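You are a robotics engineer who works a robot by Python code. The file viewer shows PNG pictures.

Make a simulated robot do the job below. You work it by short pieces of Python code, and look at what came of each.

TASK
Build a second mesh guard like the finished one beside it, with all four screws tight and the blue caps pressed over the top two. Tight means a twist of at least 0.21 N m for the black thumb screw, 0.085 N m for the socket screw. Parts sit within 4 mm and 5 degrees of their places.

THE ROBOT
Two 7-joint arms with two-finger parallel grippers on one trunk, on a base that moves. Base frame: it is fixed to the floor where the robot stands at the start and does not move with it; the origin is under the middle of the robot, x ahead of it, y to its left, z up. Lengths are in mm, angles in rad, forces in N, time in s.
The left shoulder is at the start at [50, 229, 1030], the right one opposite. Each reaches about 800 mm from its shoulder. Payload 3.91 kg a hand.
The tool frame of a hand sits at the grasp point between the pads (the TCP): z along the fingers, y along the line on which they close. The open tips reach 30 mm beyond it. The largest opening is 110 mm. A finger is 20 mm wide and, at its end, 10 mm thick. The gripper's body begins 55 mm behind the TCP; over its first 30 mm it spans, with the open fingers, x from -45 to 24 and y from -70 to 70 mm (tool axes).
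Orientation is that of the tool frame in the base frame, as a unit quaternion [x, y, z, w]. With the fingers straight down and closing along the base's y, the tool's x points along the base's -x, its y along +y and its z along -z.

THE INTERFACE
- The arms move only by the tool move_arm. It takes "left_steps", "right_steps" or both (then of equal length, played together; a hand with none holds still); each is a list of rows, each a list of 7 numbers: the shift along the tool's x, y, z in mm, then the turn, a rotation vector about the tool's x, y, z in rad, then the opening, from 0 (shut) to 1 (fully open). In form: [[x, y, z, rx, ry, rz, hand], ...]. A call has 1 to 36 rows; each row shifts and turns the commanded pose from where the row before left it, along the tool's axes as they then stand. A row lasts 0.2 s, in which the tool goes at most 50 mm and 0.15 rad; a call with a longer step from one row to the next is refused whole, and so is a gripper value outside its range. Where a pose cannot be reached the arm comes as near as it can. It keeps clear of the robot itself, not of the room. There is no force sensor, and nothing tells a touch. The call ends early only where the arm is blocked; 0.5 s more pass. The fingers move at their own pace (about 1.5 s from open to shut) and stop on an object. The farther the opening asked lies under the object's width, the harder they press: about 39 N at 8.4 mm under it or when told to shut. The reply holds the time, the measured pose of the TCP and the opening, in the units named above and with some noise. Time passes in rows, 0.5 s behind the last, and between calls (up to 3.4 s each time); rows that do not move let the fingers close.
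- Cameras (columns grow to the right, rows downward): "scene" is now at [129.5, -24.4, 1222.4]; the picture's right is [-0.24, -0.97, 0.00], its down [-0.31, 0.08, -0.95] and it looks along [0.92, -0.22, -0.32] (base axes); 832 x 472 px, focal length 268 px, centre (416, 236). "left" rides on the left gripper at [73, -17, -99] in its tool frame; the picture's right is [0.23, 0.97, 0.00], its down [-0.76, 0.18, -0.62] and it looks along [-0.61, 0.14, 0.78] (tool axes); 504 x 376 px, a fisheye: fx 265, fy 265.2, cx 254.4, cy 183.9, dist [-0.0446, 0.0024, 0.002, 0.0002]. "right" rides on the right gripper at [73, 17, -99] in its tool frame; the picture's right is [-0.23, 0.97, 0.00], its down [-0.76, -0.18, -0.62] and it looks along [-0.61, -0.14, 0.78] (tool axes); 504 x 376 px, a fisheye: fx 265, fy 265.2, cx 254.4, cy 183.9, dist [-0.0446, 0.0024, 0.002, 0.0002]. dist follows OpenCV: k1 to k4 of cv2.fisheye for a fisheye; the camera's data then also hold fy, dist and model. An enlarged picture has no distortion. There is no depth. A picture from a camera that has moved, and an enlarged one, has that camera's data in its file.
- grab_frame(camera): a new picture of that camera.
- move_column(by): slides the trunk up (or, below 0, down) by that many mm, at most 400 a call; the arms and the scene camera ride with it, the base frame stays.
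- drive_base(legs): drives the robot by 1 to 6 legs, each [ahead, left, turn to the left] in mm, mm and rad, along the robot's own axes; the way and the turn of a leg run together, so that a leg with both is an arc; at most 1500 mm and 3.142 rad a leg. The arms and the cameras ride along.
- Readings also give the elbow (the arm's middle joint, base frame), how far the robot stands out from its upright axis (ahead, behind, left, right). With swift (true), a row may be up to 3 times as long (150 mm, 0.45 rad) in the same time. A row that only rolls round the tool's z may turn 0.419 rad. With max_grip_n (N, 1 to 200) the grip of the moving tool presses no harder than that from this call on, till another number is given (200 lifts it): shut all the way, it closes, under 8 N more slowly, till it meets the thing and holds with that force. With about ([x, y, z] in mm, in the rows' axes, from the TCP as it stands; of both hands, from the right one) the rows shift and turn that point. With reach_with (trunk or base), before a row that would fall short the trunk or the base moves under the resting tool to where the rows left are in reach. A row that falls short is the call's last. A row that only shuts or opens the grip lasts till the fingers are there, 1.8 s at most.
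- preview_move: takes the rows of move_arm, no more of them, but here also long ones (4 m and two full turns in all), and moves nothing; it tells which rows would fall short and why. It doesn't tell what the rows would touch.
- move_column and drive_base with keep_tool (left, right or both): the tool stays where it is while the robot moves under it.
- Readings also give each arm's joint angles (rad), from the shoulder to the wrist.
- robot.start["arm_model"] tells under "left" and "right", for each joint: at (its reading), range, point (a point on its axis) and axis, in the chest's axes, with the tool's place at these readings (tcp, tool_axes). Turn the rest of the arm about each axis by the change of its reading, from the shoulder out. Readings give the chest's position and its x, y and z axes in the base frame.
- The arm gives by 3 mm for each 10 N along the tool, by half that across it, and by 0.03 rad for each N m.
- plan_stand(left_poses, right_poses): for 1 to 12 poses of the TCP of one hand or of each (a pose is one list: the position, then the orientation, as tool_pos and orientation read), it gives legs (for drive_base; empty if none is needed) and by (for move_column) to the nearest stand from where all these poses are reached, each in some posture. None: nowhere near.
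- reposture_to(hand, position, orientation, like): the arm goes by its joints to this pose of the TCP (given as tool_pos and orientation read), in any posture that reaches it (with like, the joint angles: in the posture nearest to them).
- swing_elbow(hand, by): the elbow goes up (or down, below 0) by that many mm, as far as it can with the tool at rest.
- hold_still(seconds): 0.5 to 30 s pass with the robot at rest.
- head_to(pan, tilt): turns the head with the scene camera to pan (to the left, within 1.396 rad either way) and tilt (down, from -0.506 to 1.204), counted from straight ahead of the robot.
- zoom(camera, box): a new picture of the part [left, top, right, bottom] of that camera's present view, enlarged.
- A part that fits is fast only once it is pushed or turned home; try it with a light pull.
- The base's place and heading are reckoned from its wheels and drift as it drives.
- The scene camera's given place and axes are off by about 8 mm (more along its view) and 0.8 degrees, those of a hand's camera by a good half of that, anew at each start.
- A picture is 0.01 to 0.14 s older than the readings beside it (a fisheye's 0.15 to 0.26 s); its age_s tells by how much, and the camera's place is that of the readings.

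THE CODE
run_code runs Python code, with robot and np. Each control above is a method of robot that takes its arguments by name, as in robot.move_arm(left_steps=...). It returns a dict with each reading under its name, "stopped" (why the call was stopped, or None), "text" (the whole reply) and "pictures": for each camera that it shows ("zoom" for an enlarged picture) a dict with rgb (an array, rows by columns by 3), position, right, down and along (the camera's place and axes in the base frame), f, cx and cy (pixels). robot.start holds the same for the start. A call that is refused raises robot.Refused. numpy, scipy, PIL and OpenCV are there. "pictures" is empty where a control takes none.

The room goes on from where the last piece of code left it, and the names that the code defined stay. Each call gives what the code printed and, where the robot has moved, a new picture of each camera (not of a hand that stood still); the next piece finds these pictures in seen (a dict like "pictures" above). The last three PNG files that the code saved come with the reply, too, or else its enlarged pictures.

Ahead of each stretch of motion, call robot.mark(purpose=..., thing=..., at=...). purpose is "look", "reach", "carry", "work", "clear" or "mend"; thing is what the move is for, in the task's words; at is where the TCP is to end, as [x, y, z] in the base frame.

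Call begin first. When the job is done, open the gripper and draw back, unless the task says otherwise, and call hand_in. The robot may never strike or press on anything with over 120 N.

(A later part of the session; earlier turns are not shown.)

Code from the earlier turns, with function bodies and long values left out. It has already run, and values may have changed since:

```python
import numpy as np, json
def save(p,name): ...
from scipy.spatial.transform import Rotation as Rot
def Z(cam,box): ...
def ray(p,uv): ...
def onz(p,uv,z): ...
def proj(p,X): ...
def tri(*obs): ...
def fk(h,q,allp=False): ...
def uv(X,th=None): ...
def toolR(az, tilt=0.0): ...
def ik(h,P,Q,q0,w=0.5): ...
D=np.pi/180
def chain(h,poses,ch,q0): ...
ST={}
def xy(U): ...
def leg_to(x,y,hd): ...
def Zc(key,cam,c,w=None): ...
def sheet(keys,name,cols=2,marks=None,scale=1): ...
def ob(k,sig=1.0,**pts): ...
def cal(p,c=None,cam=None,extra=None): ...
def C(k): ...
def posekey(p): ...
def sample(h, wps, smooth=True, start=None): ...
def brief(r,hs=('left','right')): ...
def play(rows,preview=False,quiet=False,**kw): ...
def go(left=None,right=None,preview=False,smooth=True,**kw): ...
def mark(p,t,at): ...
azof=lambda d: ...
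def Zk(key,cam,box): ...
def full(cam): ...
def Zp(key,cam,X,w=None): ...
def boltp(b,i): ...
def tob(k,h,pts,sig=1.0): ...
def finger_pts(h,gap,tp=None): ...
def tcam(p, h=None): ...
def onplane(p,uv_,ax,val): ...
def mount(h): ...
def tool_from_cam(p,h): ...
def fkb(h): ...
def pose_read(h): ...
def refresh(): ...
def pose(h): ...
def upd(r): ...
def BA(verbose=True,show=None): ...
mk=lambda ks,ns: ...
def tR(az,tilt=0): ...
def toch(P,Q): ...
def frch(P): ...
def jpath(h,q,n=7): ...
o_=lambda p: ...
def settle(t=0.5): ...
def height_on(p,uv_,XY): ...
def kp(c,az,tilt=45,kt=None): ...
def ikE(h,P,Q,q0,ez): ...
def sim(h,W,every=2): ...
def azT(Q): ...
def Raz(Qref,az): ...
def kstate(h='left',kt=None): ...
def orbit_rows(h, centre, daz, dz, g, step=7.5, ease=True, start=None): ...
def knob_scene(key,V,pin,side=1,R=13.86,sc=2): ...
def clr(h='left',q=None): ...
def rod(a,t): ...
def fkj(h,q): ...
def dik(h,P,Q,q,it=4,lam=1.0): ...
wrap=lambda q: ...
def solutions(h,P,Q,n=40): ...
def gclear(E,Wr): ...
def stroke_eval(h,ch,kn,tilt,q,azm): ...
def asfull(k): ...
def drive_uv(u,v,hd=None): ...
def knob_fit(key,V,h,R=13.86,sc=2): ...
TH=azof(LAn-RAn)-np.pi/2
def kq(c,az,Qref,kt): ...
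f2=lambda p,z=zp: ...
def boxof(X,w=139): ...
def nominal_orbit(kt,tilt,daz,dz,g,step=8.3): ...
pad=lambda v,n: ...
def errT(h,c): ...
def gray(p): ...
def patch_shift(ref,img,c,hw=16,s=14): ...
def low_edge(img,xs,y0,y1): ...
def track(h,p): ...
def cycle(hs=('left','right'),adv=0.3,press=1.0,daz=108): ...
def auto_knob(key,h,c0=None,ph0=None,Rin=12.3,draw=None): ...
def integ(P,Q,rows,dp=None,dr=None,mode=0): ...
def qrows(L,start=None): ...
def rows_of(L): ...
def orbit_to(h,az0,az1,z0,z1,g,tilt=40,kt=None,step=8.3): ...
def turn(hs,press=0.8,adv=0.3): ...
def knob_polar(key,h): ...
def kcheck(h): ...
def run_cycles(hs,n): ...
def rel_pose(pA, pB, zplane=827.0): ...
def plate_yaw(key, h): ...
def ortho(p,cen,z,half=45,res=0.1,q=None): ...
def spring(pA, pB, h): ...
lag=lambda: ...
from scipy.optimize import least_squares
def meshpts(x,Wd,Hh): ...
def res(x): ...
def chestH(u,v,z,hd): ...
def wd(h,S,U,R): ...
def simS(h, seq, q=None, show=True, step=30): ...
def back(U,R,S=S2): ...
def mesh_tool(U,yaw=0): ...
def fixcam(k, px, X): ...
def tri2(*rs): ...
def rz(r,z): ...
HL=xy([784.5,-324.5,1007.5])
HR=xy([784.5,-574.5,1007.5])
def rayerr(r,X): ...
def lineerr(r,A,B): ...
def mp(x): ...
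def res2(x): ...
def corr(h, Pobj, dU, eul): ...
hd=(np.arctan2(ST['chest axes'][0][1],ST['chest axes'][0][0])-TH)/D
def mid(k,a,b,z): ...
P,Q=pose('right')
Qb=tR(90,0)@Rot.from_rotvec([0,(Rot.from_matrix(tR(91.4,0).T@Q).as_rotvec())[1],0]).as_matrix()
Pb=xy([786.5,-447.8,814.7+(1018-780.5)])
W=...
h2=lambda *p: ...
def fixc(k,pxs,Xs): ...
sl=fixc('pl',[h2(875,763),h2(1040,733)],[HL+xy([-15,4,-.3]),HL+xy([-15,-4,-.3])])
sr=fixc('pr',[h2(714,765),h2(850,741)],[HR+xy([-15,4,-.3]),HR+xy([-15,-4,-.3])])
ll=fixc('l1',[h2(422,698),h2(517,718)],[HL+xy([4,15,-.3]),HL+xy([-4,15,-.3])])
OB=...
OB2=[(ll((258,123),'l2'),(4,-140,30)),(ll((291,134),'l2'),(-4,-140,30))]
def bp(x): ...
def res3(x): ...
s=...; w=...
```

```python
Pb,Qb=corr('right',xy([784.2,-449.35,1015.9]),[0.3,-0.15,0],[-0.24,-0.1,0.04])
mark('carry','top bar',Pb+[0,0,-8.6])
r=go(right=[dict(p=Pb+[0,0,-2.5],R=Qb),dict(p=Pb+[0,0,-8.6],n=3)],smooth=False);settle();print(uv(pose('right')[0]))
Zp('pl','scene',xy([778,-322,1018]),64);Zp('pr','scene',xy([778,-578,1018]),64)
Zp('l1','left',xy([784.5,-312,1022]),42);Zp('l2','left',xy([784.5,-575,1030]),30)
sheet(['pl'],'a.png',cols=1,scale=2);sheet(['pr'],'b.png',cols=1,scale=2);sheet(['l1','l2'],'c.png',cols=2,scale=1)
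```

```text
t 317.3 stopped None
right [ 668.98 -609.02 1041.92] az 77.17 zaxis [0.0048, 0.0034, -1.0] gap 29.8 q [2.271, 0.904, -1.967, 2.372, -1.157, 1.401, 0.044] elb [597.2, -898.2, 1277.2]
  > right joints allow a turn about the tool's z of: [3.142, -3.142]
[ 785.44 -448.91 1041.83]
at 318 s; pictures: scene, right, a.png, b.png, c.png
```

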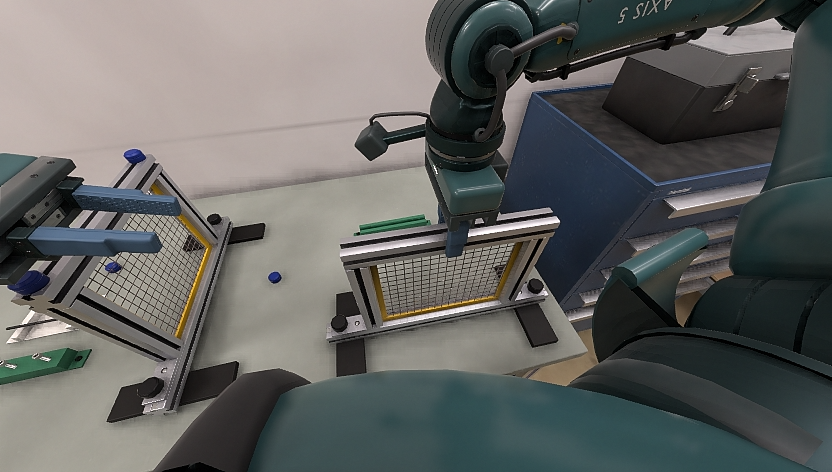

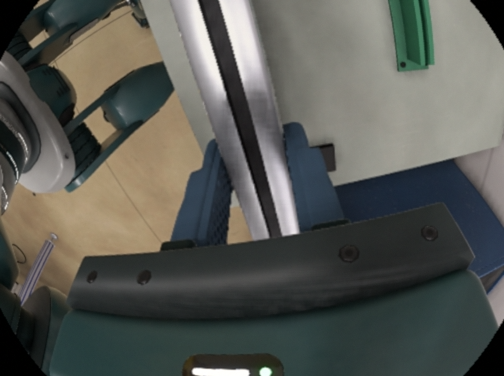

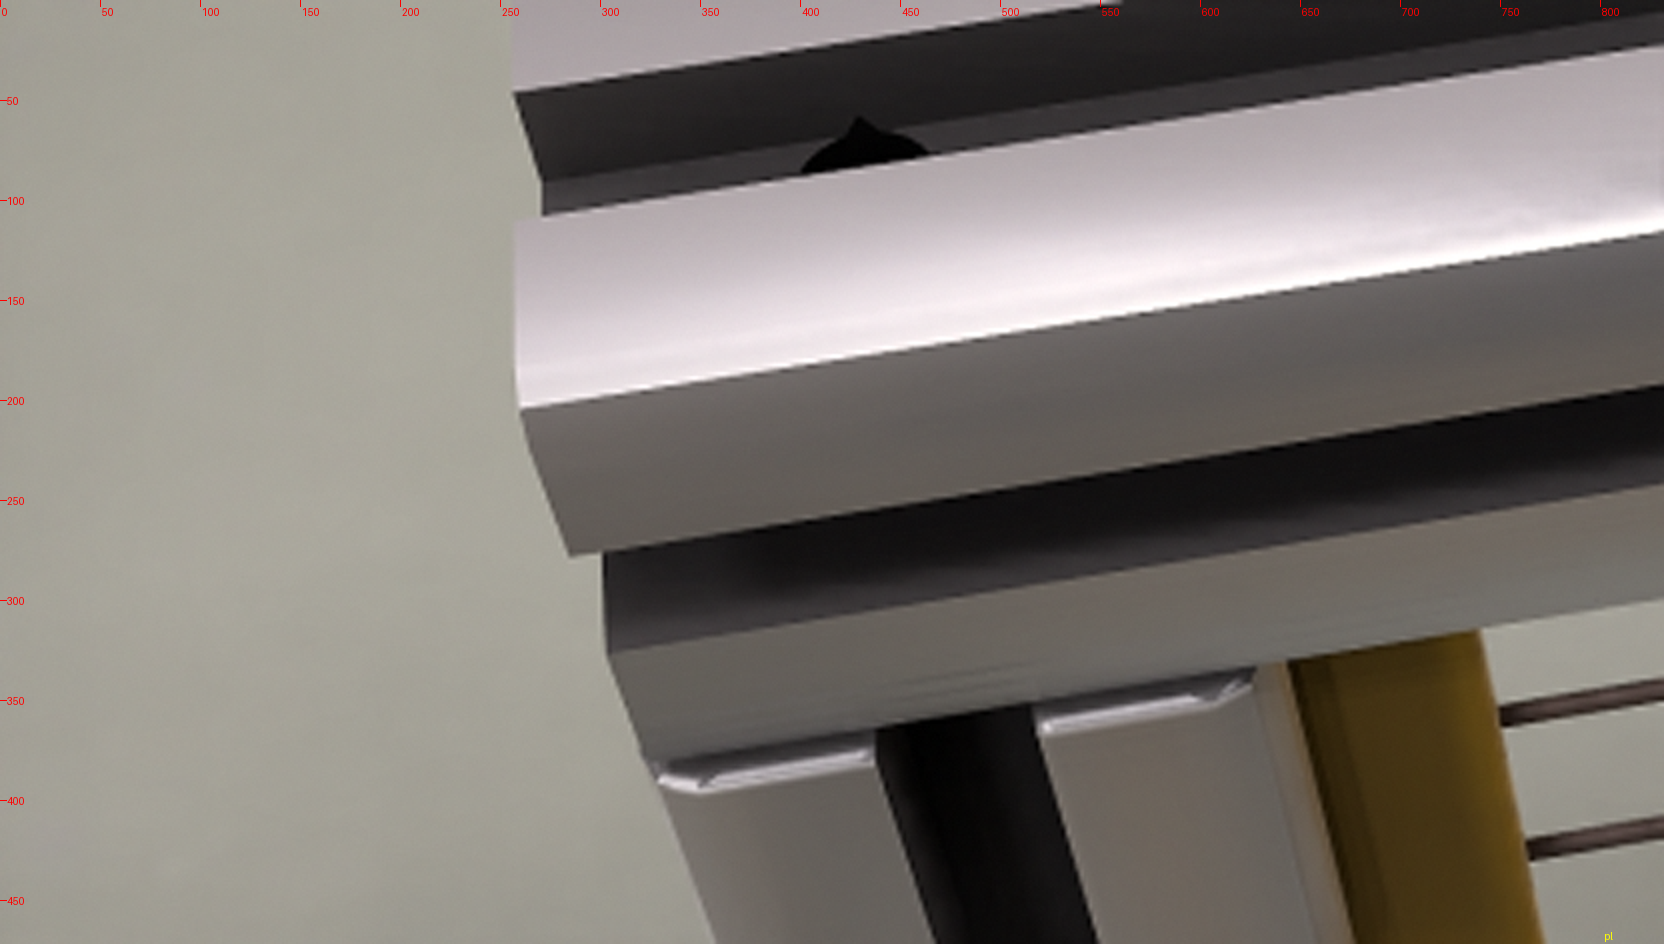

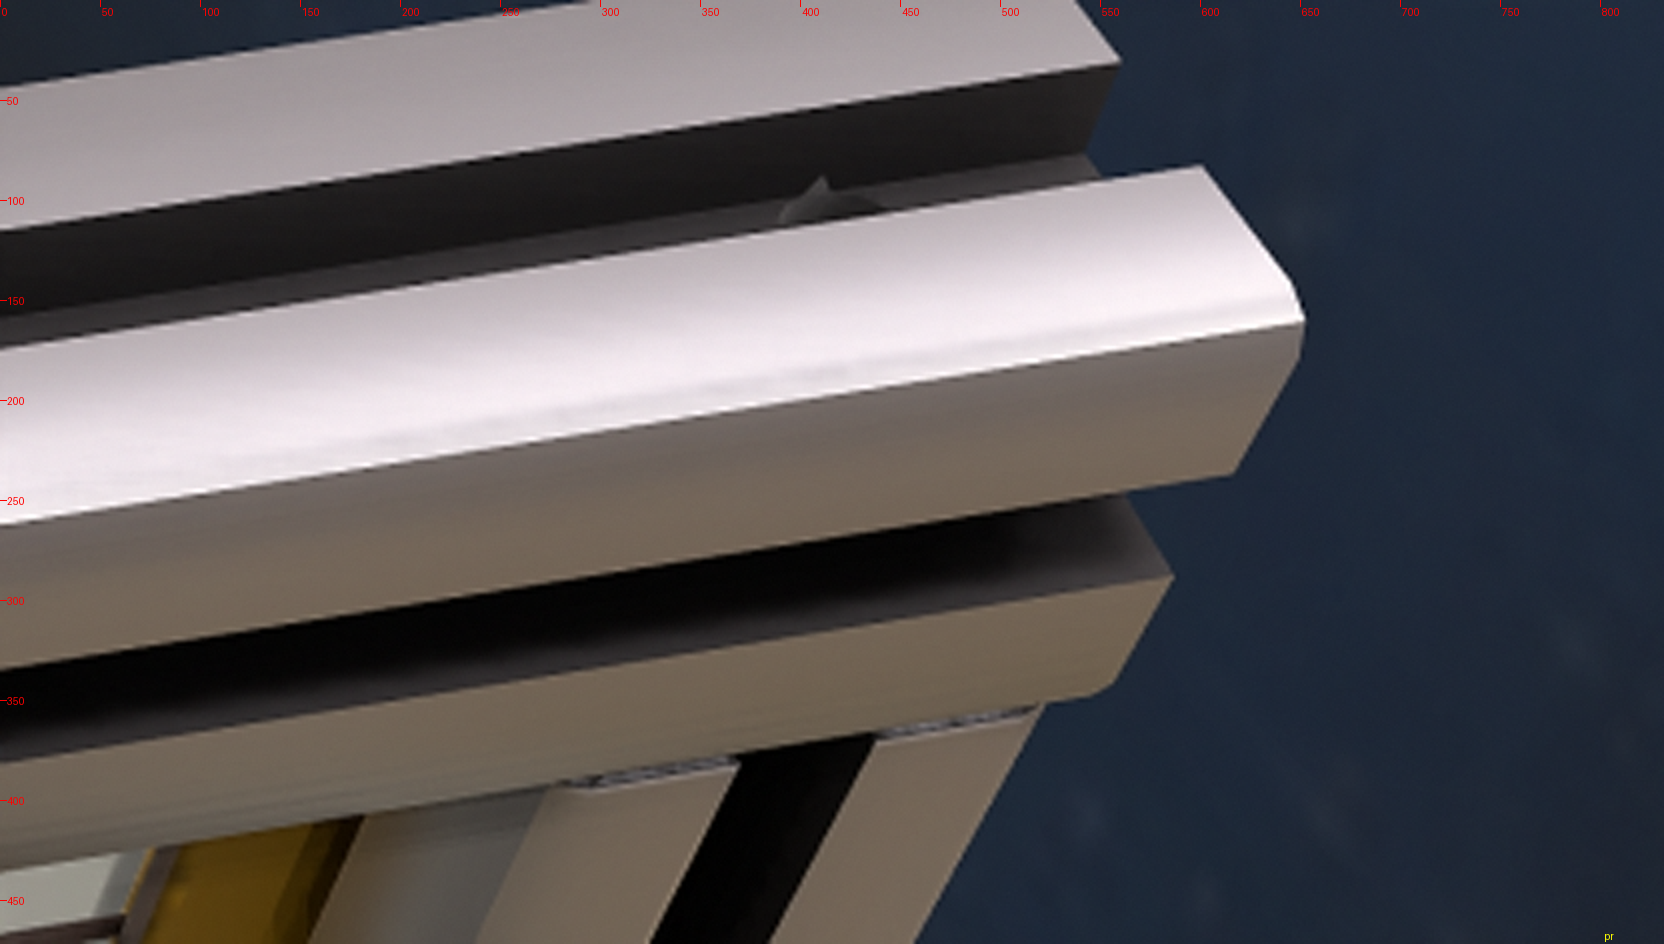

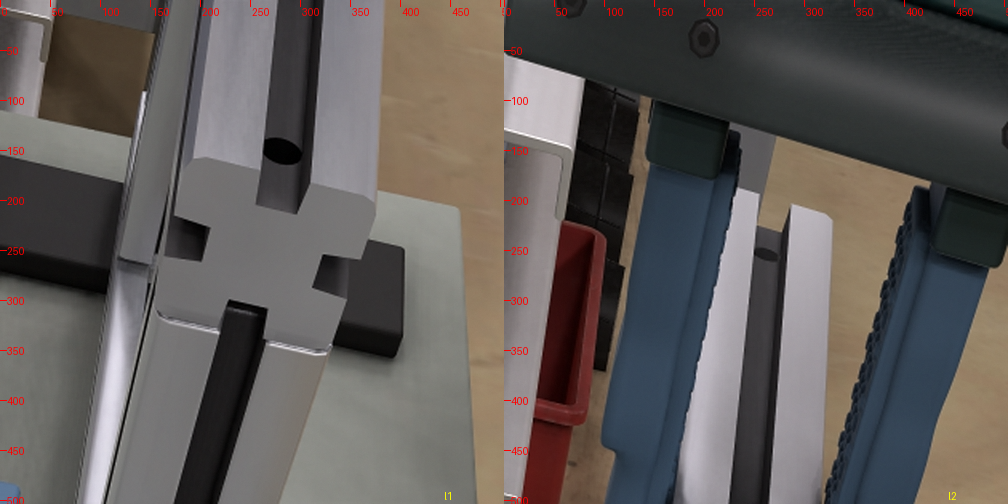

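```python
sl=fixc('pl',[h2(875,763),h2(1040,733)],[HL+xy([-15,4,-.3]),HL+xy([-15,-4,-.3])])
sr=fixc('pr',[h2(739,766),h2(875,742)],[HR+xy([-15,4,-.3]),HR+xy([-15,-4,-.3])])
ll=fixc('l1',[(218.5,333),(265.5,343)],[HL+xy([4,15,-.3]),HL+xy([-4,15,-.3])])
OB=[(sl(h2(513,92)),(4,140,30)),(sl(h2(514,224)),(-4,140,30)),(sl(h2(569,557)),(-15,140,19)),(sl(h2(609,656)),(-15,140,11)),
    (sr(h2(1121,61)),(4,-140,30)),(sr(h2(1202,165)),(-4,-140,30)),(sr(h2(1234,473)),(-15,-140,19)),(sr(h2(1174,576)),(-15,-140,11))]+\
   [(ll(p),X) for p,X in (((261,170),(4,140,30)),((311,181),(-4,140,30)),((174.5,215),(15,140,19)),((164,256),(15,140,11)),((362.5,259),(-15,140,19)),((347,298),(-15,140,11)))]
OB2=[(ll((254,194),'l2'),(4,-140,30)),(ll((287.5,204),'l2'),(-4,-140,30))]
for w in (0,1):
    s=least_squares(res3,[784,-449.5,1008,0,0,0]);print(s.x,np.abs(s.fun).max(),s.fun[-2:]);f=bp(s.x);print(uv(f((0,125,0))),uv(f((0,-125,0))))
print('resting:',[uv(rz(r,1007.5+X[2]))-np.array(X) for r,X in OB[:8]])
```

```text
pl fix mm 0.2058747138035401
pr fix mm 0.06477009137879028
l1 fix mm 1.8243574972469296
[ 784.17 -450.31 1007.6    -0.27   -0.16    0.  ] 0.14894714251585128 [-0. -0.]
[ 784.75 -325.31 1007.6 ] [ 783.58 -575.31 1007.59]
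[ 784.32 -450.44 1007.32   -0.15    0.16    0.08] 0.4903385545595579 [-0.49 -0.36]
[ 784.65 -325.44 1007.5 ] [ 783.99 -575.44 1007.14]
resting: [array([ 784.78, -450.25, 1007.5 ]), array([ 784.77, -450.23, 1007.5 ]), array([ 784.78, -450.19, 1007.5 ]), array([ 784.84, -450.31, 1007.5 ]), array([ 783.37, -450.4 , 1007.5 ]), array([ 783.61, -450.4 , 1007.5 ]), array([ 783.41, -450.21, 1007.5 ]), array([ 783.62, -450.32, 1007.5 ])]
at 318 s; pictures: none, as the robot has not moved
```

```python
Pb,Qb=corr('right',xy([784.2,-450.3,1007.5]),[0.3,0.8,0],[0.26,0,0])
mark('carry','top bar',Pb)
r=go(right=[dict(p=Pb,R=Qb,n=2)],smooth=False);settle();print(uv(pose('right')[0]))
Zp('pl','scene',xy([778,-322,1018]),64);Zp('pr','scene',xy([778,-578,1018]),64)
Zp('l1','left',xy([784.5,-312,1022]),42);Zp('l2','left',xy([784.5,-575,1030]),30)
sheet(['pl'],'a.png',cols=1,scale=2);sheet(['pr'],'b.png',cols=1,scale=2);sheet(['l1','l2'],'c.png',cols=2,scale=1)
```

```text
t 318.7 stopped None
right [ 668.64 -607.68 1041.71] az 77.54 zaxis [0.0039, 0.0039, -1.0] gap 29.8 q [2.267, 0.899, -1.963, 2.368, -1.155, 1.4, 0.038] elb [598.0, -897.7, 1276.4]
  > right joints allow a turn about the tool's z of: [3.142, -3.142]
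[ 784.87 -447.58 1041.71]
at 319 s; pictures: scene, a.png, b.png, c.png
```

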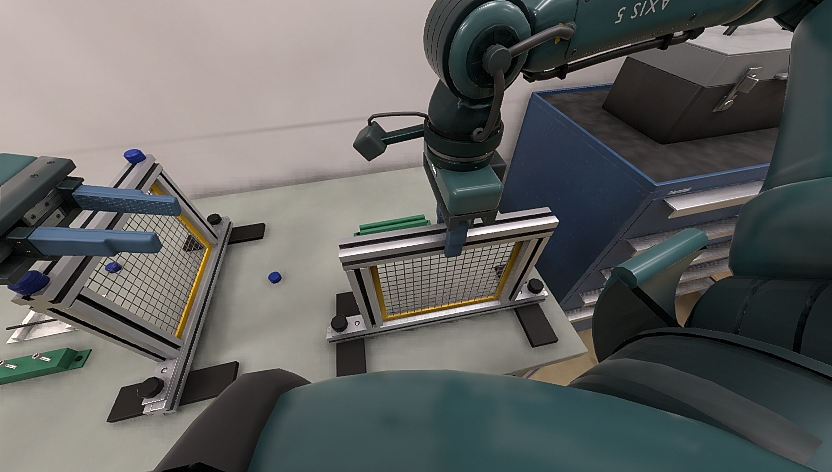

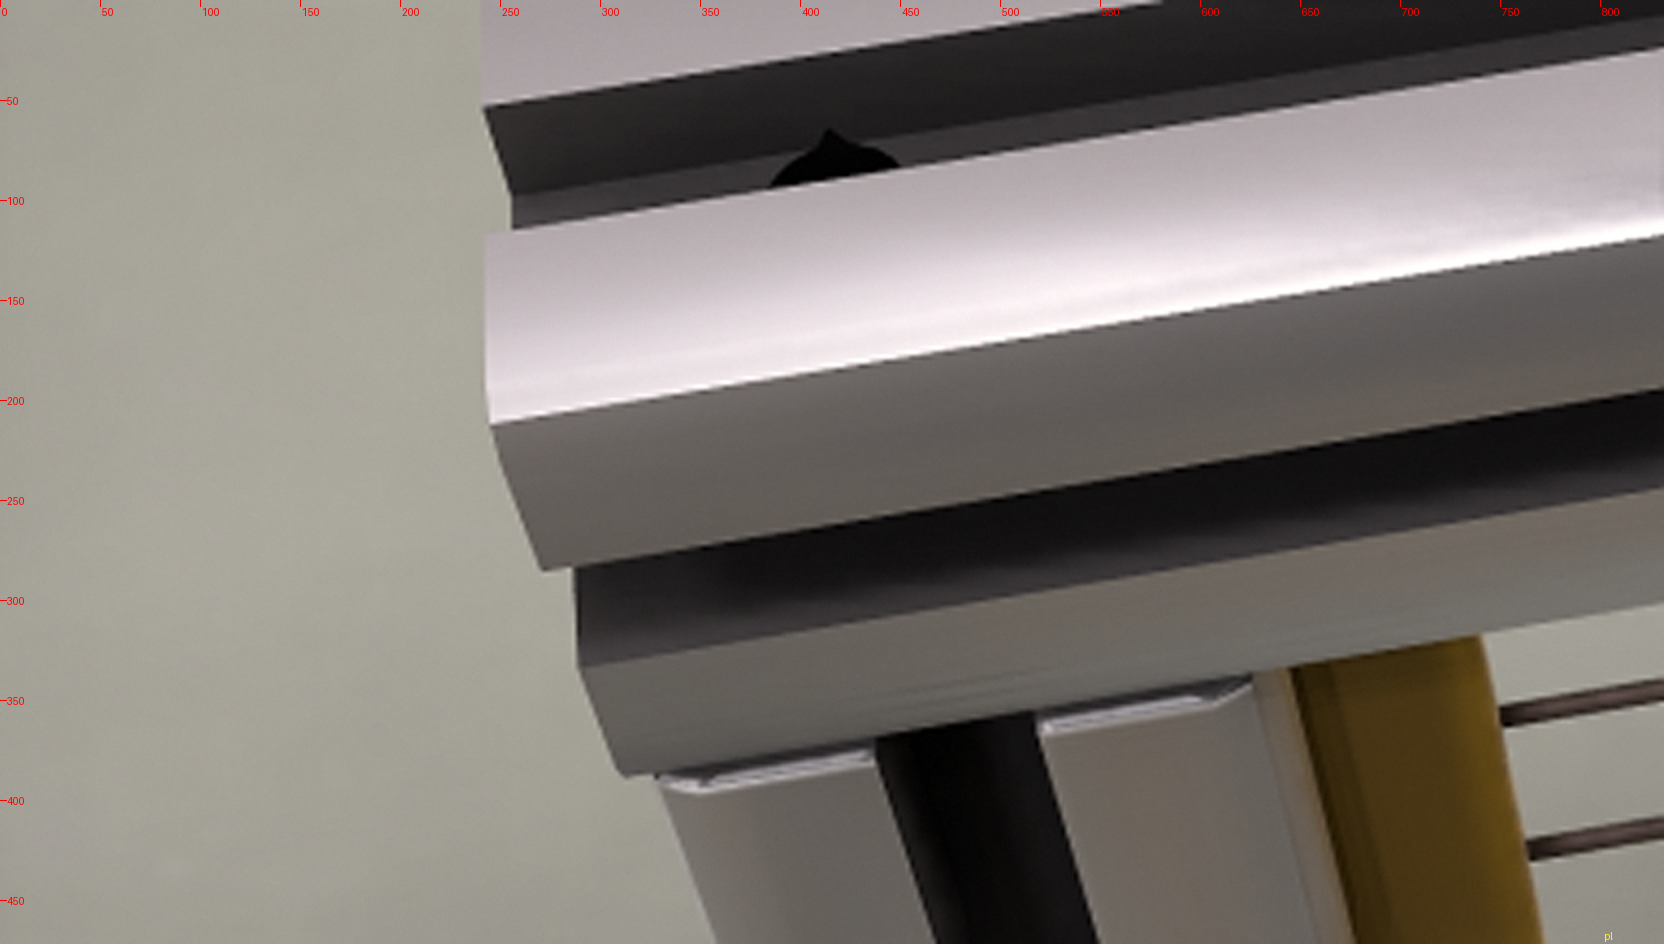

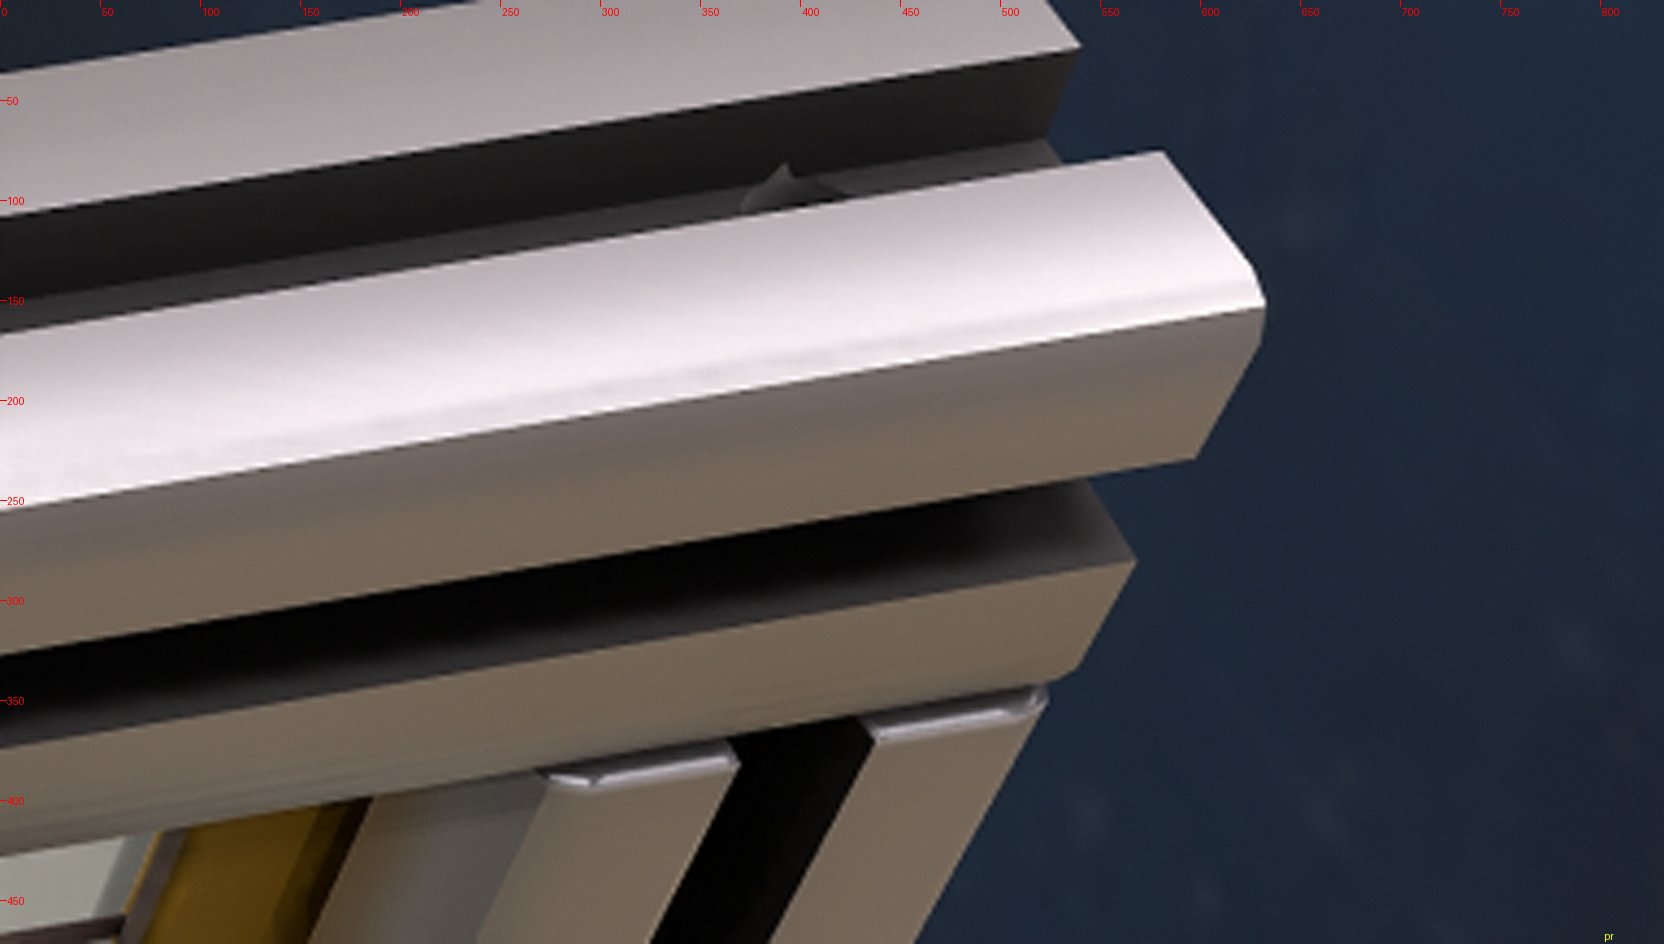

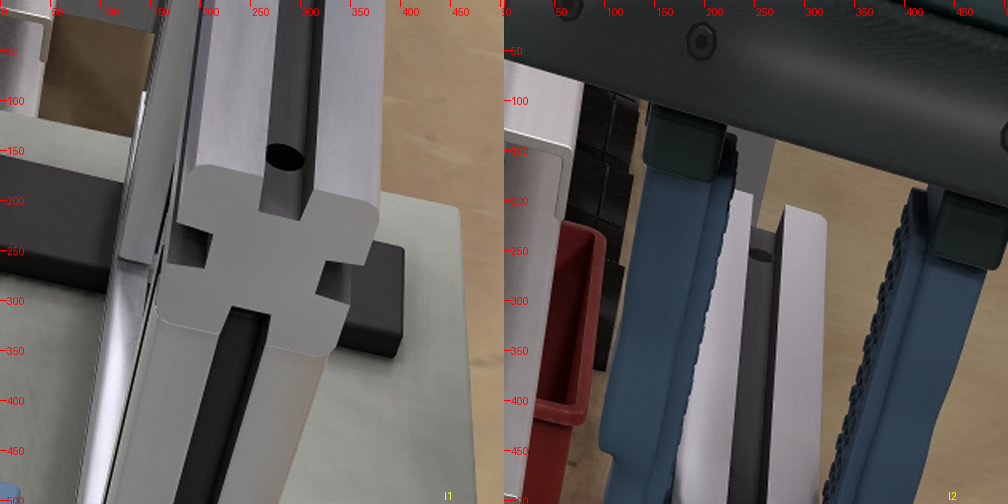

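```python
sl=fixc('pl',[h2(875,763),h2(1040,733)],[HL+xy([-15,4,-.3]),HL+xy([-15,-4,-.3])])
sr=fixc('pr',[h2(739,766),h2(875,742)],[HR+xy([-15,4,-.3]),HR+xy([-15,-4,-.3])])
OB=[(sl(h2(483,106)),(4,140,30)),(sl(h2(484,238)),(-4,140,30)),(sl(h2(541,571)),(-15,140,19)),(sl(h2(579,669)),(-15,140,11)),
    (sr(h2(1081,46)),(4,-140,30)),(sr(h2(1163,150)),(-4,-140,30)),(sr(h2(1196,458)),(-15,-140,19)),(sr(h2(1137,561)),(-15,-140,11))]
print(np.array([uv(rz(r,1007.5+X[2]))-np.array(X) for r,X in OB]))
Zc('sc','scene',(35,345),100);sheet(['sc'],'a.png',cols=1,scale=2)
sheet(['sA','sB','sC','sD'],'b.png')
```

```text
pl fix mm 0.2058747138035401
pr fix mm 0.06477009137879028
[[ 784.2  -448.87 1007.5 ]
 [ 784.22 -448.88 1007.5 ]
 [ 784.23 -448.92 1007.5 ]
 [ 784.37 -448.92 1007.5 ]
 [ 784.81 -448.99 1007.5 ]
 [ 785.   -449.06 1007.5 ]
 [ 784.75 -448.9  1007.5 ]
 [ 784.96 -449.02 1007.5 ]]
at 319 s; pictures: a.png, b.png
```

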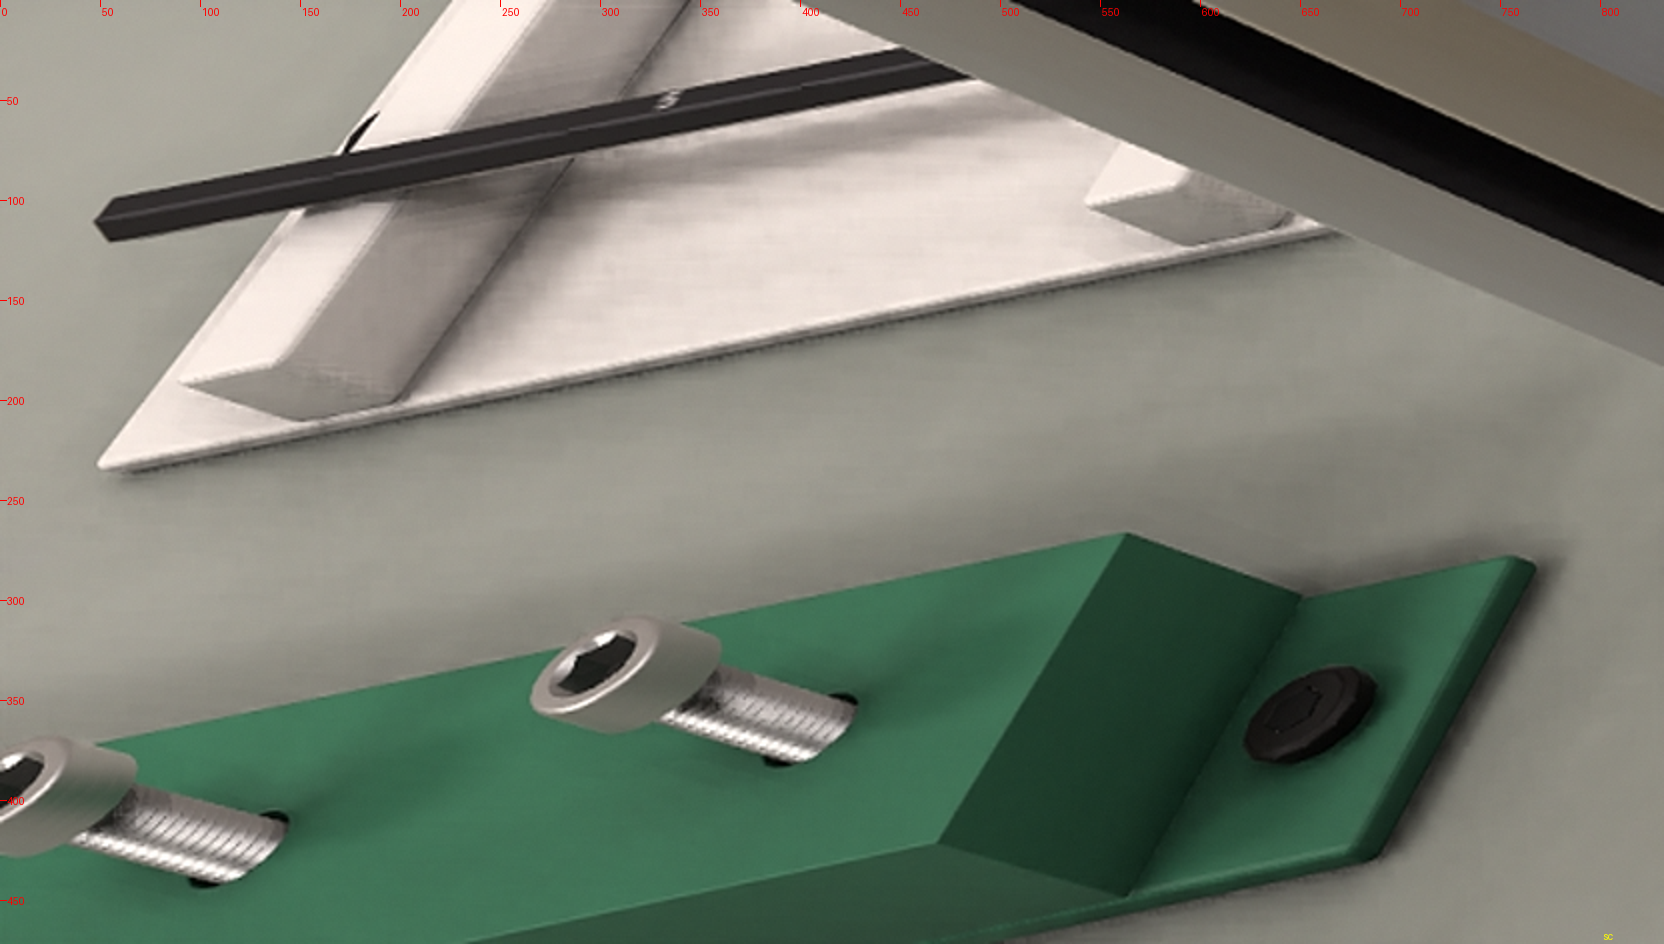

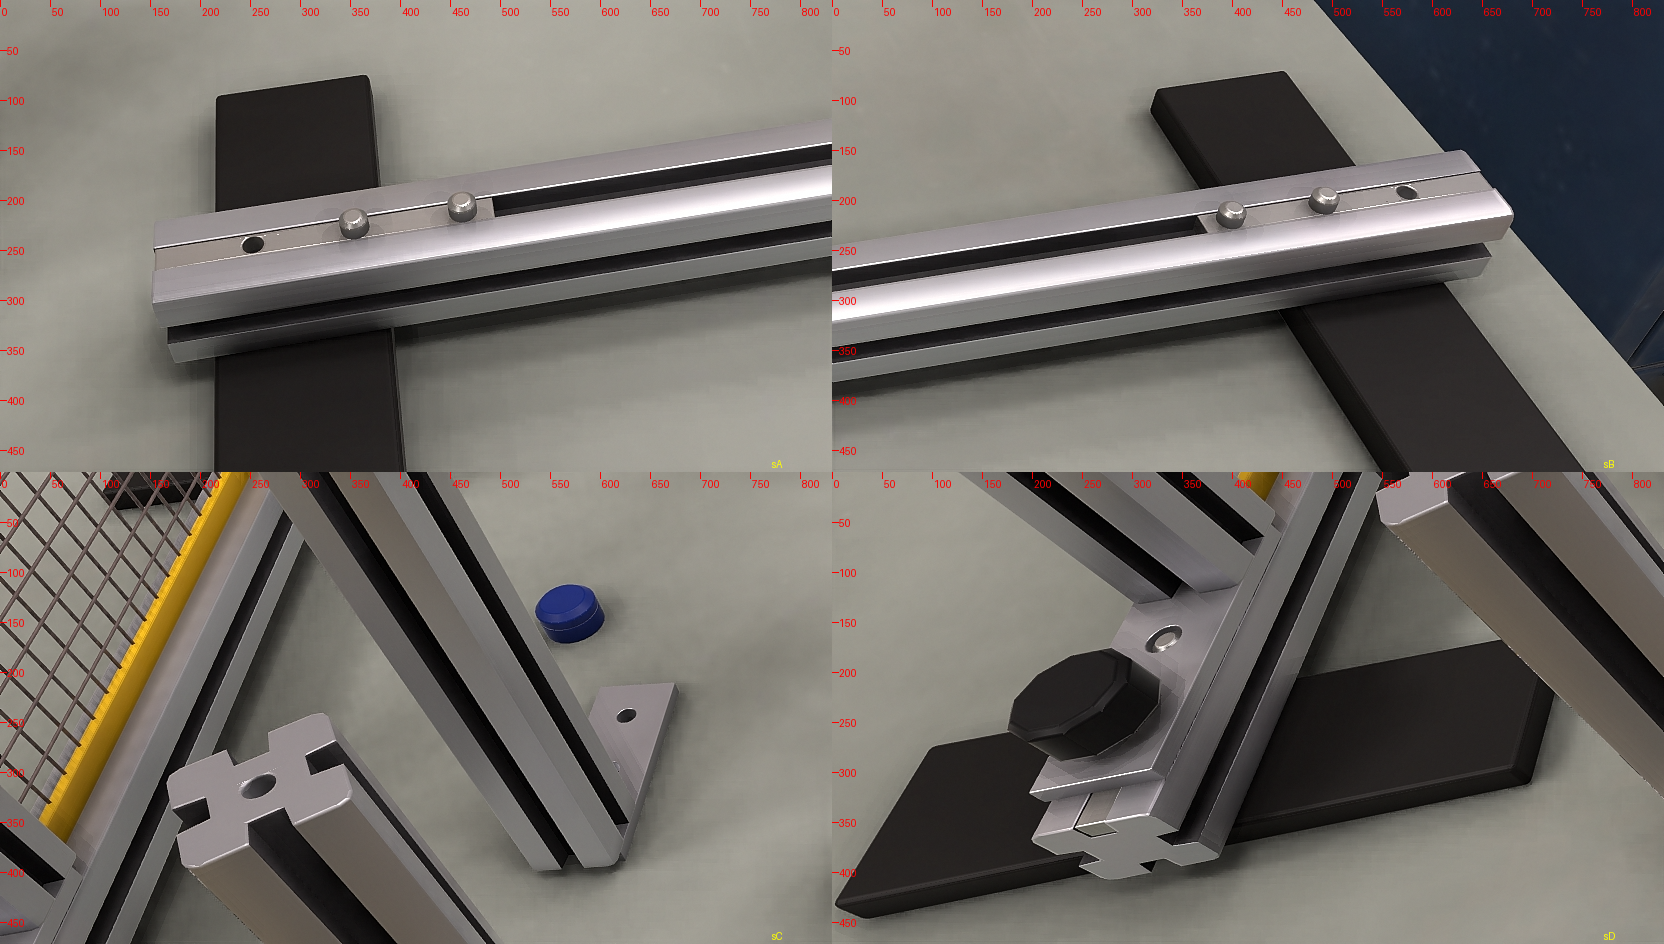

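```python
for zb in (802,804):
    X=onz(C('sc'),h2(811,731),zb);print(uv(X),uv(height_on(C('sc'),h2(597,665),X)),uv(onz(C('sc'),h2(240,850),zb)))
X=onz(C('sc'),h2(1130,896),783.5);print(uv(X),uv(height_on(C('sc'),h2(937,843),X)))
SA=xy([838,240,824])
Pr,Qr=pose('right');Pl,Ql=pose('left')
WR=[dict(p=Pr+[0,0,48],g=0.42,v=25),dict(p=xy([775,-600,1110]),g=0.3,R=tR(90,15)),dict(p=xy([760,-770,1110]),R=tR(85,30))]
WL=[dict(p=xy([790,-40,1125]),R=tR(-80,50),g=0.25),dict(p=xy([800,130,1115]),R=tR(-65,22)),dict(p=xy([830,225,1000]),R=tR(-60,0)),dict(p=SA+[0,0,29.3+45],R=tR(-60,0))]
sim('left',WL);sim('right',WR);go(left=WL,right=WR,preview=True)
ch=uv(ST['chest position']);Sb=(ch[0],ch[1],ch[2],hd)
q=simS('left',[(Sb,uv(w['p']),w['R']) for w in WL]+[(Sb,(838,240,845),tR(-60,0)),(Sb,(838,240,900),tR(-60,0)),(Sb,(780,140,1080),tR(-65,0)),(Sb,(740,0,1135),tR(-70,0)),(Sb,(770,-320,1130),tR(-80,0)),(Sb,(784,-574,1110),tR(-90,0)),(Sb,(784,-574,1070),tR(-90,0))])
```

```text
[836.51 240.08 802.  ] [836.59 240.04 822.87] [834.78 290.34 802.  ]
[835.4  237.58 804.  ] [835.48 237.55 824.79] [833.67 287.64 804.  ]
[820.77 217.76 783.5 ] [820.54 217.86 803.3 ]
0.0 [ 1.61  1.11 -1.56  1.87 -0.34  1.11 -1.37] elb [ 522.  177. 1155.] wr [ 794.   51. 1167.] tcp [ 794. -130. 1110.]
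0.0 [ 1.74  1.18 -1.59  1.85 -0.5   1.21 -1.2 ] elb [ 498.  182. 1171.] wr [ 778.   81. 1209.] tcp [ 792.  -85. 1117.]
0.0 [ 1.85  1.22 -1.6   1.81 -0.66  1.34 -1.07] elb [ 482.  183. 1182.] wr [ 766.  106. 1246.] tcp [ 791.  -37. 1124.]
0.0 [ 1.92  1.23 -1.62  1.69 -0.83  1.5  -1.02] elb [ 476.  183. 1189.] wr [ 763.  143. 1269.] tcp [ 794.   28. 1121.]
0.0 [ 1.97  1.22 -1.66  1.55 -1.    1.63 -1.02] elb [ 479.  182. 1196.] wr [ 767.  178. 1285.] tcp [ 798.   96. 1117.]
0.0 [ 1.96  1.17 -1.72  1.42 -1.19  1.67 -1.08] elb [ 493.  180. 1198.] wr [ 784.  202. 1268.] tcp [ 807.  154. 1086.]
0.0 [ 1.88  1.1  -1.81  1.3  -1.36  1.61 -1.14] elb [ 518.  175. 1193.] wr [ 814.  217. 1218.] tcp [ 822.  201. 1029.]
0.0 [ 1.77  1.04 -1.87  1.19 -1.43  1.49 -1.18] elb [ 539.  171. 1177.] wr [ 833.  230. 1156.] tcp [833. 230. 966.]
0.0 [ 1.64  1.   -1.89  1.11 -1.42  1.36 -1.22] elb [ 551.  168. 1156.] wr [ 837.  239. 1097.] tcp [837. 239. 907.]
0.0 [ 1.63  1.   -1.89  1.1  -1.42  1.34 -1.23] elb [ 554.  167. 1153.] wr [ 838.  240. 1088.] tcp [838. 240. 898.]
0.0 [ 2.26  0.9  -1.97  2.37 -1.16  1.4   0.04] elb [ 778. -746. 1275.] wr [ 784. -448. 1232.] tcp [ 785. -448. 1042.]
0.0 [ 2.35  0.95 -1.9   2.33 -1.04  1.5  -0.02] elb [ 761. -761. 1281.] wr [ 784. -461. 1275.] tcp [ 784. -457. 1085.]
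0.0 [ 2.42  1.31 -1.87  2.39 -1.01  1.64 -0.2 ] elb [ 703. -831. 1219.] wr [ 780. -549. 1288.] tcp [ 780. -524. 1100.]
0.0 [ 2.48  1.67 -1.81  2.35 -1.    1.85 -0.44] elb [ 637. -865. 1137.] wr [ 775. -648. 1292.] tcp [ 775. -599. 1109.]
0.0 [ 2.22  1.9  -1.51  2.24 -0.99  1.96 -0.7 ] elb [ 573. -871. 1100.] wr [ 766. -736. 1287.] tcp [ 769. -668. 1110.]
0.0 [ 1.94  2.06 -1.31  2.06 -0.96  1.96 -1.  ] elb [ 515. -869. 1107.] wr [ 757. -822. 1279.] tcp [ 763. -736. 1110.]
0.0 [ 1.84  2.11 -1.26  1.94 -0.94  1.96 -1.14] elb [ 496. -867. 1117.] wr [ 752. -865. 1275.] tcp [ 760. -770. 1110.]
0.0 [ 1.84  2.11 -1.26  1.94 -0.94  1.96 -1.14] elb [ 496. -867. 1117.] wr [ 752. -865. 1275.] tcp [ 760. -770. 1110.]
17 rows: every row is in reach
[790.0, -40.0, 1125.0] err 0.0 [ 1.85  1.22 -1.59  1.81 -0.66  1.33 -1.07] elb [ 482.  183. 1183.] wr [ 765.  103. 1247.]
[800.0, 130.0, 1115.0] err 0.0 [ 1.99  1.2  -1.68  1.47 -1.1   1.69 -1.04] elb [ 484.  181. 1200.] wr [ 770.  194. 1291.]
[830.0, 225.0, 1000.0] err 0.0 [ 1.83  1.05 -1.85  1.22 -1.43  1.57 -1.16] elb [ 534.  171. 1188.] wr [ 830.  225. 1190.]
[838.0, 240.0, 898.0] err 0.0 [ 1.62  1.   -1.89  1.1  -1.42  1.34 -1.23] elb [ 554.  167. 1152.] wr [ 838.  240. 1088.]
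[838, 240, 845] err 0.0 [ 1.51  0.96 -1.9   1.04 -1.4   1.23 -1.26] elb [ 564.  162. 1131.] wr [ 838.  240. 1035.]
[838, 240, 900] err 0.0 [ 1.63  1.   -1.88  1.1  -1.42  1.35 -1.23] elb [ 553.  167. 1153.] wr [ 838.  240. 1090.]
[780, 140, 1080] err 0.0 [ 2.02  1.18 -1.77  1.64 -1.39  1.78 -0.93] elb [ 489.  179. 1205.] wr [ 780.  140. 1270.]
[740, 0, 1135] err 0.0 [ 2.15  1.08 -1.67  1.98 -1.14  1.84 -0.54] elb [ 506.  168. 1238.] wr [ 740.   -0. 1325.]
[770, -320, 1130] err 0.0 [ 2.15  0.14 -1.58  1.76 -1.    1.54 -0.06] elb [ 685.  -32. 1318.] wr [ 770. -320. 1320.]
[784, -574, 1110] err 72.8 [ 2.16 -0.35 -1.57  1.35 -1.    1.25 -0.15] elb [ 701. -182. 1307.] wr [ 763. -476. 1296.]
[784, -574, 1070] err 74.1 [ 2.02 -0.35 -1.57  1.4  -1.15  1.24 -0.1 ] elb [ 720. -177. 1272.] wr [ 768. -474. 1257.]
at 319 s; pictures: scene
```

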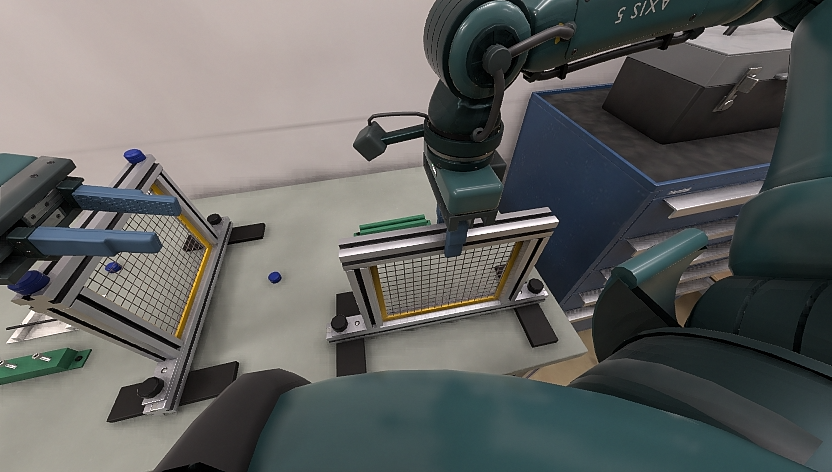

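```python
WR=[dict(p=Pr+[0,0,48],g=0.42,v=25),dict(p=xy([778,-580,1105]),g=0.25,R=tR(80,25)),dict(p=xy([765,-740,1100]),R=tR(70,52))]
sim('right',WR)
for S3 in [(420,-330,1150,-20),(440,-330,1150,-22)]:
    print(S3)
    q=simS('left',[(Sb,uv(w['p']),w['R']) for w in WL]+[(Sb,(838,240,845),tR(-60,0)),(Sb,(780,140,1080),tR(-60,0)),(Sb,(720,0,1135),tR(-50,0))],show=False)
    q=simS('left',[(S3,(784,-574,1110),tR(-75,0)),(S3,(784,-574,1070),tR(-75,0)),(S3,(784,-574,1130),tR(-75,0)),(S3,(780,0,1130),tR(-65,0)),(S3,(835,290,1000),tR(-60,0)),(S3,(835,290,845),tR(-60,0)),(S3,(790,140,1080),tR(-60,0)),(S3,(760,0,1135),tR(-60,0)),(S3,(784,-324,1110),tR(-60,0)),(S3,(784,-324,1068),tR(-60,0)),(S3,(900,-150,1100),tR(-60,0)),(S3,(943,-118,815),tR(-60,0)),(S3,(900,-150,1130),tR(-60,0)),(S3,(900,150,1130),tR(0,10)),(S3,(1047,249,812),tR(35,25))],q)
    q=simS('right',[(Sb,uv(w['p']),w.get('R',Qr)) for w in WR],show=False)
    q=simS('right',[(S3,(765,-740,1100),tR(70,52)),(S3,(784,-574,1090),tR(90,0)),(S3,(784,-574,1068),tR(90,0))],q)
```

```text
0.0 [ 2.26  0.9  -1.97  2.37 -1.16  1.4   0.04] elb [ 778. -746. 1275.] wr [ 784. -448. 1232.] tcp [ 785. -448. 1042.]
0.0 [ 2.35  0.96 -1.9   2.33 -1.04  1.49 -0.01] elb [ 760. -762. 1281.] wr [ 783. -462. 1275.] tcp [ 784. -456. 1085.]
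0.0 [ 2.42  1.35 -1.87  2.41 -1.04  1.56 -0.13] elb [ 697. -836. 1211.] wr [ 776. -555. 1283.] tcp [ 781. -514. 1097.]
0.0 [ 2.47  1.77 -1.81  2.4  -1.01  1.7  -0.32] elb [ 617. -868. 1113.] wr [ 763. -661. 1276.] tcp [ 778. -582. 1104.]
0.0 [ 2.51  2.12 -1.71  2.27 -0.99  1.85 -0.55] elb [ 551. -852. 1030.] wr [ 739. -774. 1251.] tcp [ 772. -660. 1102.]
0.0 [ 2.55  2.28 -1.64  2.06 -0.96  1.96 -0.72] elb [ 525. -831.  993.] wr [ 717. -868. 1222.] tcp [ 766. -730. 1100.]
0.0 [ 2.54  2.29 -1.63  2.02 -0.95  1.96 -0.75] elb [ 521. -830.  992.] wr [ 714. -881. 1217.] tcp [ 765. -740. 1100.]
(420, -330, 1150, -20)
[784, -574, 1110] err 0.0 [ 2.04 -0.1  -1.69  1.21 -1.08  1.59  0.33] elb [ 786. -274. 1285.] wr [ 784. -574. 1300.]
[784, -574, 1070] err 0.0 [ 1.98 -0.09 -1.73  1.27 -1.12  1.51  0.36] elb [ 795. -274. 1269.] wr [ 784. -574. 1260.]
[784, -574, 1130] err 0.0 [ 2.06 -0.11 -1.67  1.17 -1.06  1.63  0.31] elb [ 781. -275. 1293.] wr [ 784. -574. 1320.]
[780, 0, 1130] err 92.7 [ 2.92  1.51 -2.39  2.14 -1.2   1.96 -0.11] elb [ 671.  151. 1178.] wr [ 829.  -73. 1302.]
[835, 290, 1000] err 109.9 [ 1.39  1.95 -1.36  1.28 -1.52  1.63 -1.36] elb [ 557.  178. 1171.] wr [ 835.  290. 1190.]
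[835, 290, 845] err 0.0 [ 1.41  1.86 -1.89  1.21 -1.35  1.15 -1.4 ] elb [ 584.  176. 1155.] wr [ 835.  290. 1035.]
[790, 140, 1080] err 0.0 [ 1.35  2.14 -1.08  1.91 -1.35  1.82 -0.87] elb [ 502.  173. 1192.] wr [ 790.  140. 1270.]
[760, 0, 1135] err 0.0 [ 1.23  1.99 -0.64  2.22 -1.06  1.96 -0.3 ] elb [ 548.  174. 1203.] wr [ 760.   -0. 1325.]
[784, -324, 1110] err 0.0 [-0.63  2.52  1.04  2.09 -0.87  1.34  0.48] elb [ 755.  -30. 1355.] wr [ 784. -324. 1300.]
[784, -324, 1068] err 0.0 [-0.71  2.52  1.01  2.15 -0.98  1.25  0.53] elb [ 771.  -35. 1341.] wr [ 784. -324. 1258.]
[900, -150, 1100] err 0.0 [-0.58  2.02  0.84  1.92 -1.15  1.63 -0.04] elb [ 725.   93. 1265.] wr [ 900. -150. 1290.]
[943, -118, 815] err 0.0 [-1.1   2.22  0.38  1.74 -1.35  0.75 -0.15] elb [ 799.   33. 1221.] wr [ 943. -118. 1005.]
[900, -150, 1130] err 0.0 [-0.29  2.21  0.49  1.87 -0.95  1.5  -0.17] elb [ 697.   71. 1330.] wr [ 900. -150. 1320.]
[900, 150, 1130] err 0.0 [ 0.71  2.05 -0.59  1.57 -1.22  1.56  0.09] elb [ 572.  157. 1261.] wr [ 867.  150. 1317.]
[1047, 249, 812] err 0.0 [ 0.64  1.31 -0.92  0.83 -1.77  0.84  0.51] elb [ 708.  124. 1082.] wr [981. 203. 984.]
[765, -740, 1100] err 0.0 [ 2.22  1.12 -2.23  1.57 -0.42  1.26 -1.4 ] elb [ 414. -861. 1230.] wr [ 714. -881. 1217.]
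[784, -574, 1090] err 0.0 [ 2.44  0.39 -2.26  1.77 -0.81  1.24 -0.96] elb [ 540. -728. 1365.] wr [ 784. -574. 1280.]
[784, -574, 1068] err 0.0 [ 2.41  0.38 -2.28  1.8  -0.84  1.18 -0.94] elb [ 547. -729. 1359.] wr [ 784. -574. 1258.]
(440, -330, 1150, -22)
[784, -574, 1110] err 0.0 [ 2.06 -0.06 -1.69  1.31 -1.07  1.57  0.41] elb [ 812. -275. 1292.] wr [ 784. -574. 1300.]
[784, -574, 1070] err 0.0 [ 2.   -0.05 -1.73  1.37 -1.11  1.49  0.44] elb [ 820. -276. 1276.] wr [ 784. -574. 1260.]
[784, -574, 1130] err 0.0 [ 2.08 -0.07 -1.67  1.27 -1.05  1.61  0.4 ] elb [ 807. -275. 1299.] wr [ 784. -574. 1320.]
[780, 0, 1130] err 117.8 [ 2.92  1.52 -2.35  2.26 -1.13  1.96  0.06] elb [ 707.  142. 1176.] wr [ 827. -105. 1299.]
[835, 290, 1000] err 155.9 [ 1.52  2.06 -1.43  1.34 -1.57  1.67 -1.38] elb [ 559.  174. 1160.] wr [ 835.  290. 1190.]
[835, 290, 845] err 0.0 [ 1.64  2.   -1.98  1.28 -1.49  1.23 -1.4 ] elb [ 576.  174. 1135.] wr [ 835.  290. 1035.]
[790, 140, 1080] err 0.0 [ 1.48  2.23 -1.14  1.97 -1.37  1.88 -0.89] elb [ 506.  166. 1174.] wr [ 790.  140. 1270.]
[760, 0, 1135] err 0.0 [ 1.32  2.11 -0.69  2.28 -1.01  1.96 -0.32] elb [ 543.  168. 1202.] wr [ 760.   -0. 1325.]
[784, -324, 1110] err 0.0 [-0.52  2.52  0.97  2.17 -0.81  1.29  0.5 ] elb [ 764.  -33. 1371.] wr [ 784. -324. 1300.]
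[784, -324, 1068] err 0.0 [-0.61  2.52  0.95  2.24 -0.93  1.2   0.58] elb [ 783.  -40. 1357.] wr [ 784. -324. 1258.]
[900, -150, 1100] err 0.0 [-0.42  1.95  0.72  2.03 -1.15  1.65  0.02] elb [ 739.  102. 1259.] wr [ 900. -150. 1290.]
[943, -118, 815] err 0.0 [-1.1   2.04  0.46  1.85 -1.54  0.86 -0.04] elb [ 805.   63. 1201.] wr [ 943. -118. 1005.]
[900, -150, 1130] err 0.0 [-0.34  2.01  0.68  1.97 -1.07  1.68 -0.02] elb [ 732.   96. 1279.] wr [ 900. -150. 1320.]
[900, 150, 1130] err 0.0 [ 0.89  2.12 -0.75  1.65 -1.23  1.58  0.08] elb [ 573.  155. 1256.] wr [ 867.  150. 1317.]
[1047, 249, 812] err 0.0 [ 0.73  1.48 -1.27  0.98 -1.59  0.71  0.6 ] elb [ 721.  134. 1118.] wr [981. 203. 984.]
[765, -740, 1100] err 0.0 [ 2.22  1.13 -2.23  1.61 -0.42  1.26 -1.4 ] elb [ 414. -861. 1230.] wr [ 714. -881. 1217.]
[784, -574, 1090] err 0.0 [ 2.46  0.39 -2.25  1.82 -0.8   1.22 -0.95] elb [ 542. -729. 1369.] wr [ 784. -574. 1280.]
[784, -574, 1068] err 0.0 [ 2.43  0.38 -2.27  1.85 -0.84  1.17 -0.93] elb [ 550. -730. 1363.] wr [ 784. -574. 1258.]
at 319 s; pictures: none, as the robot has not moved
```

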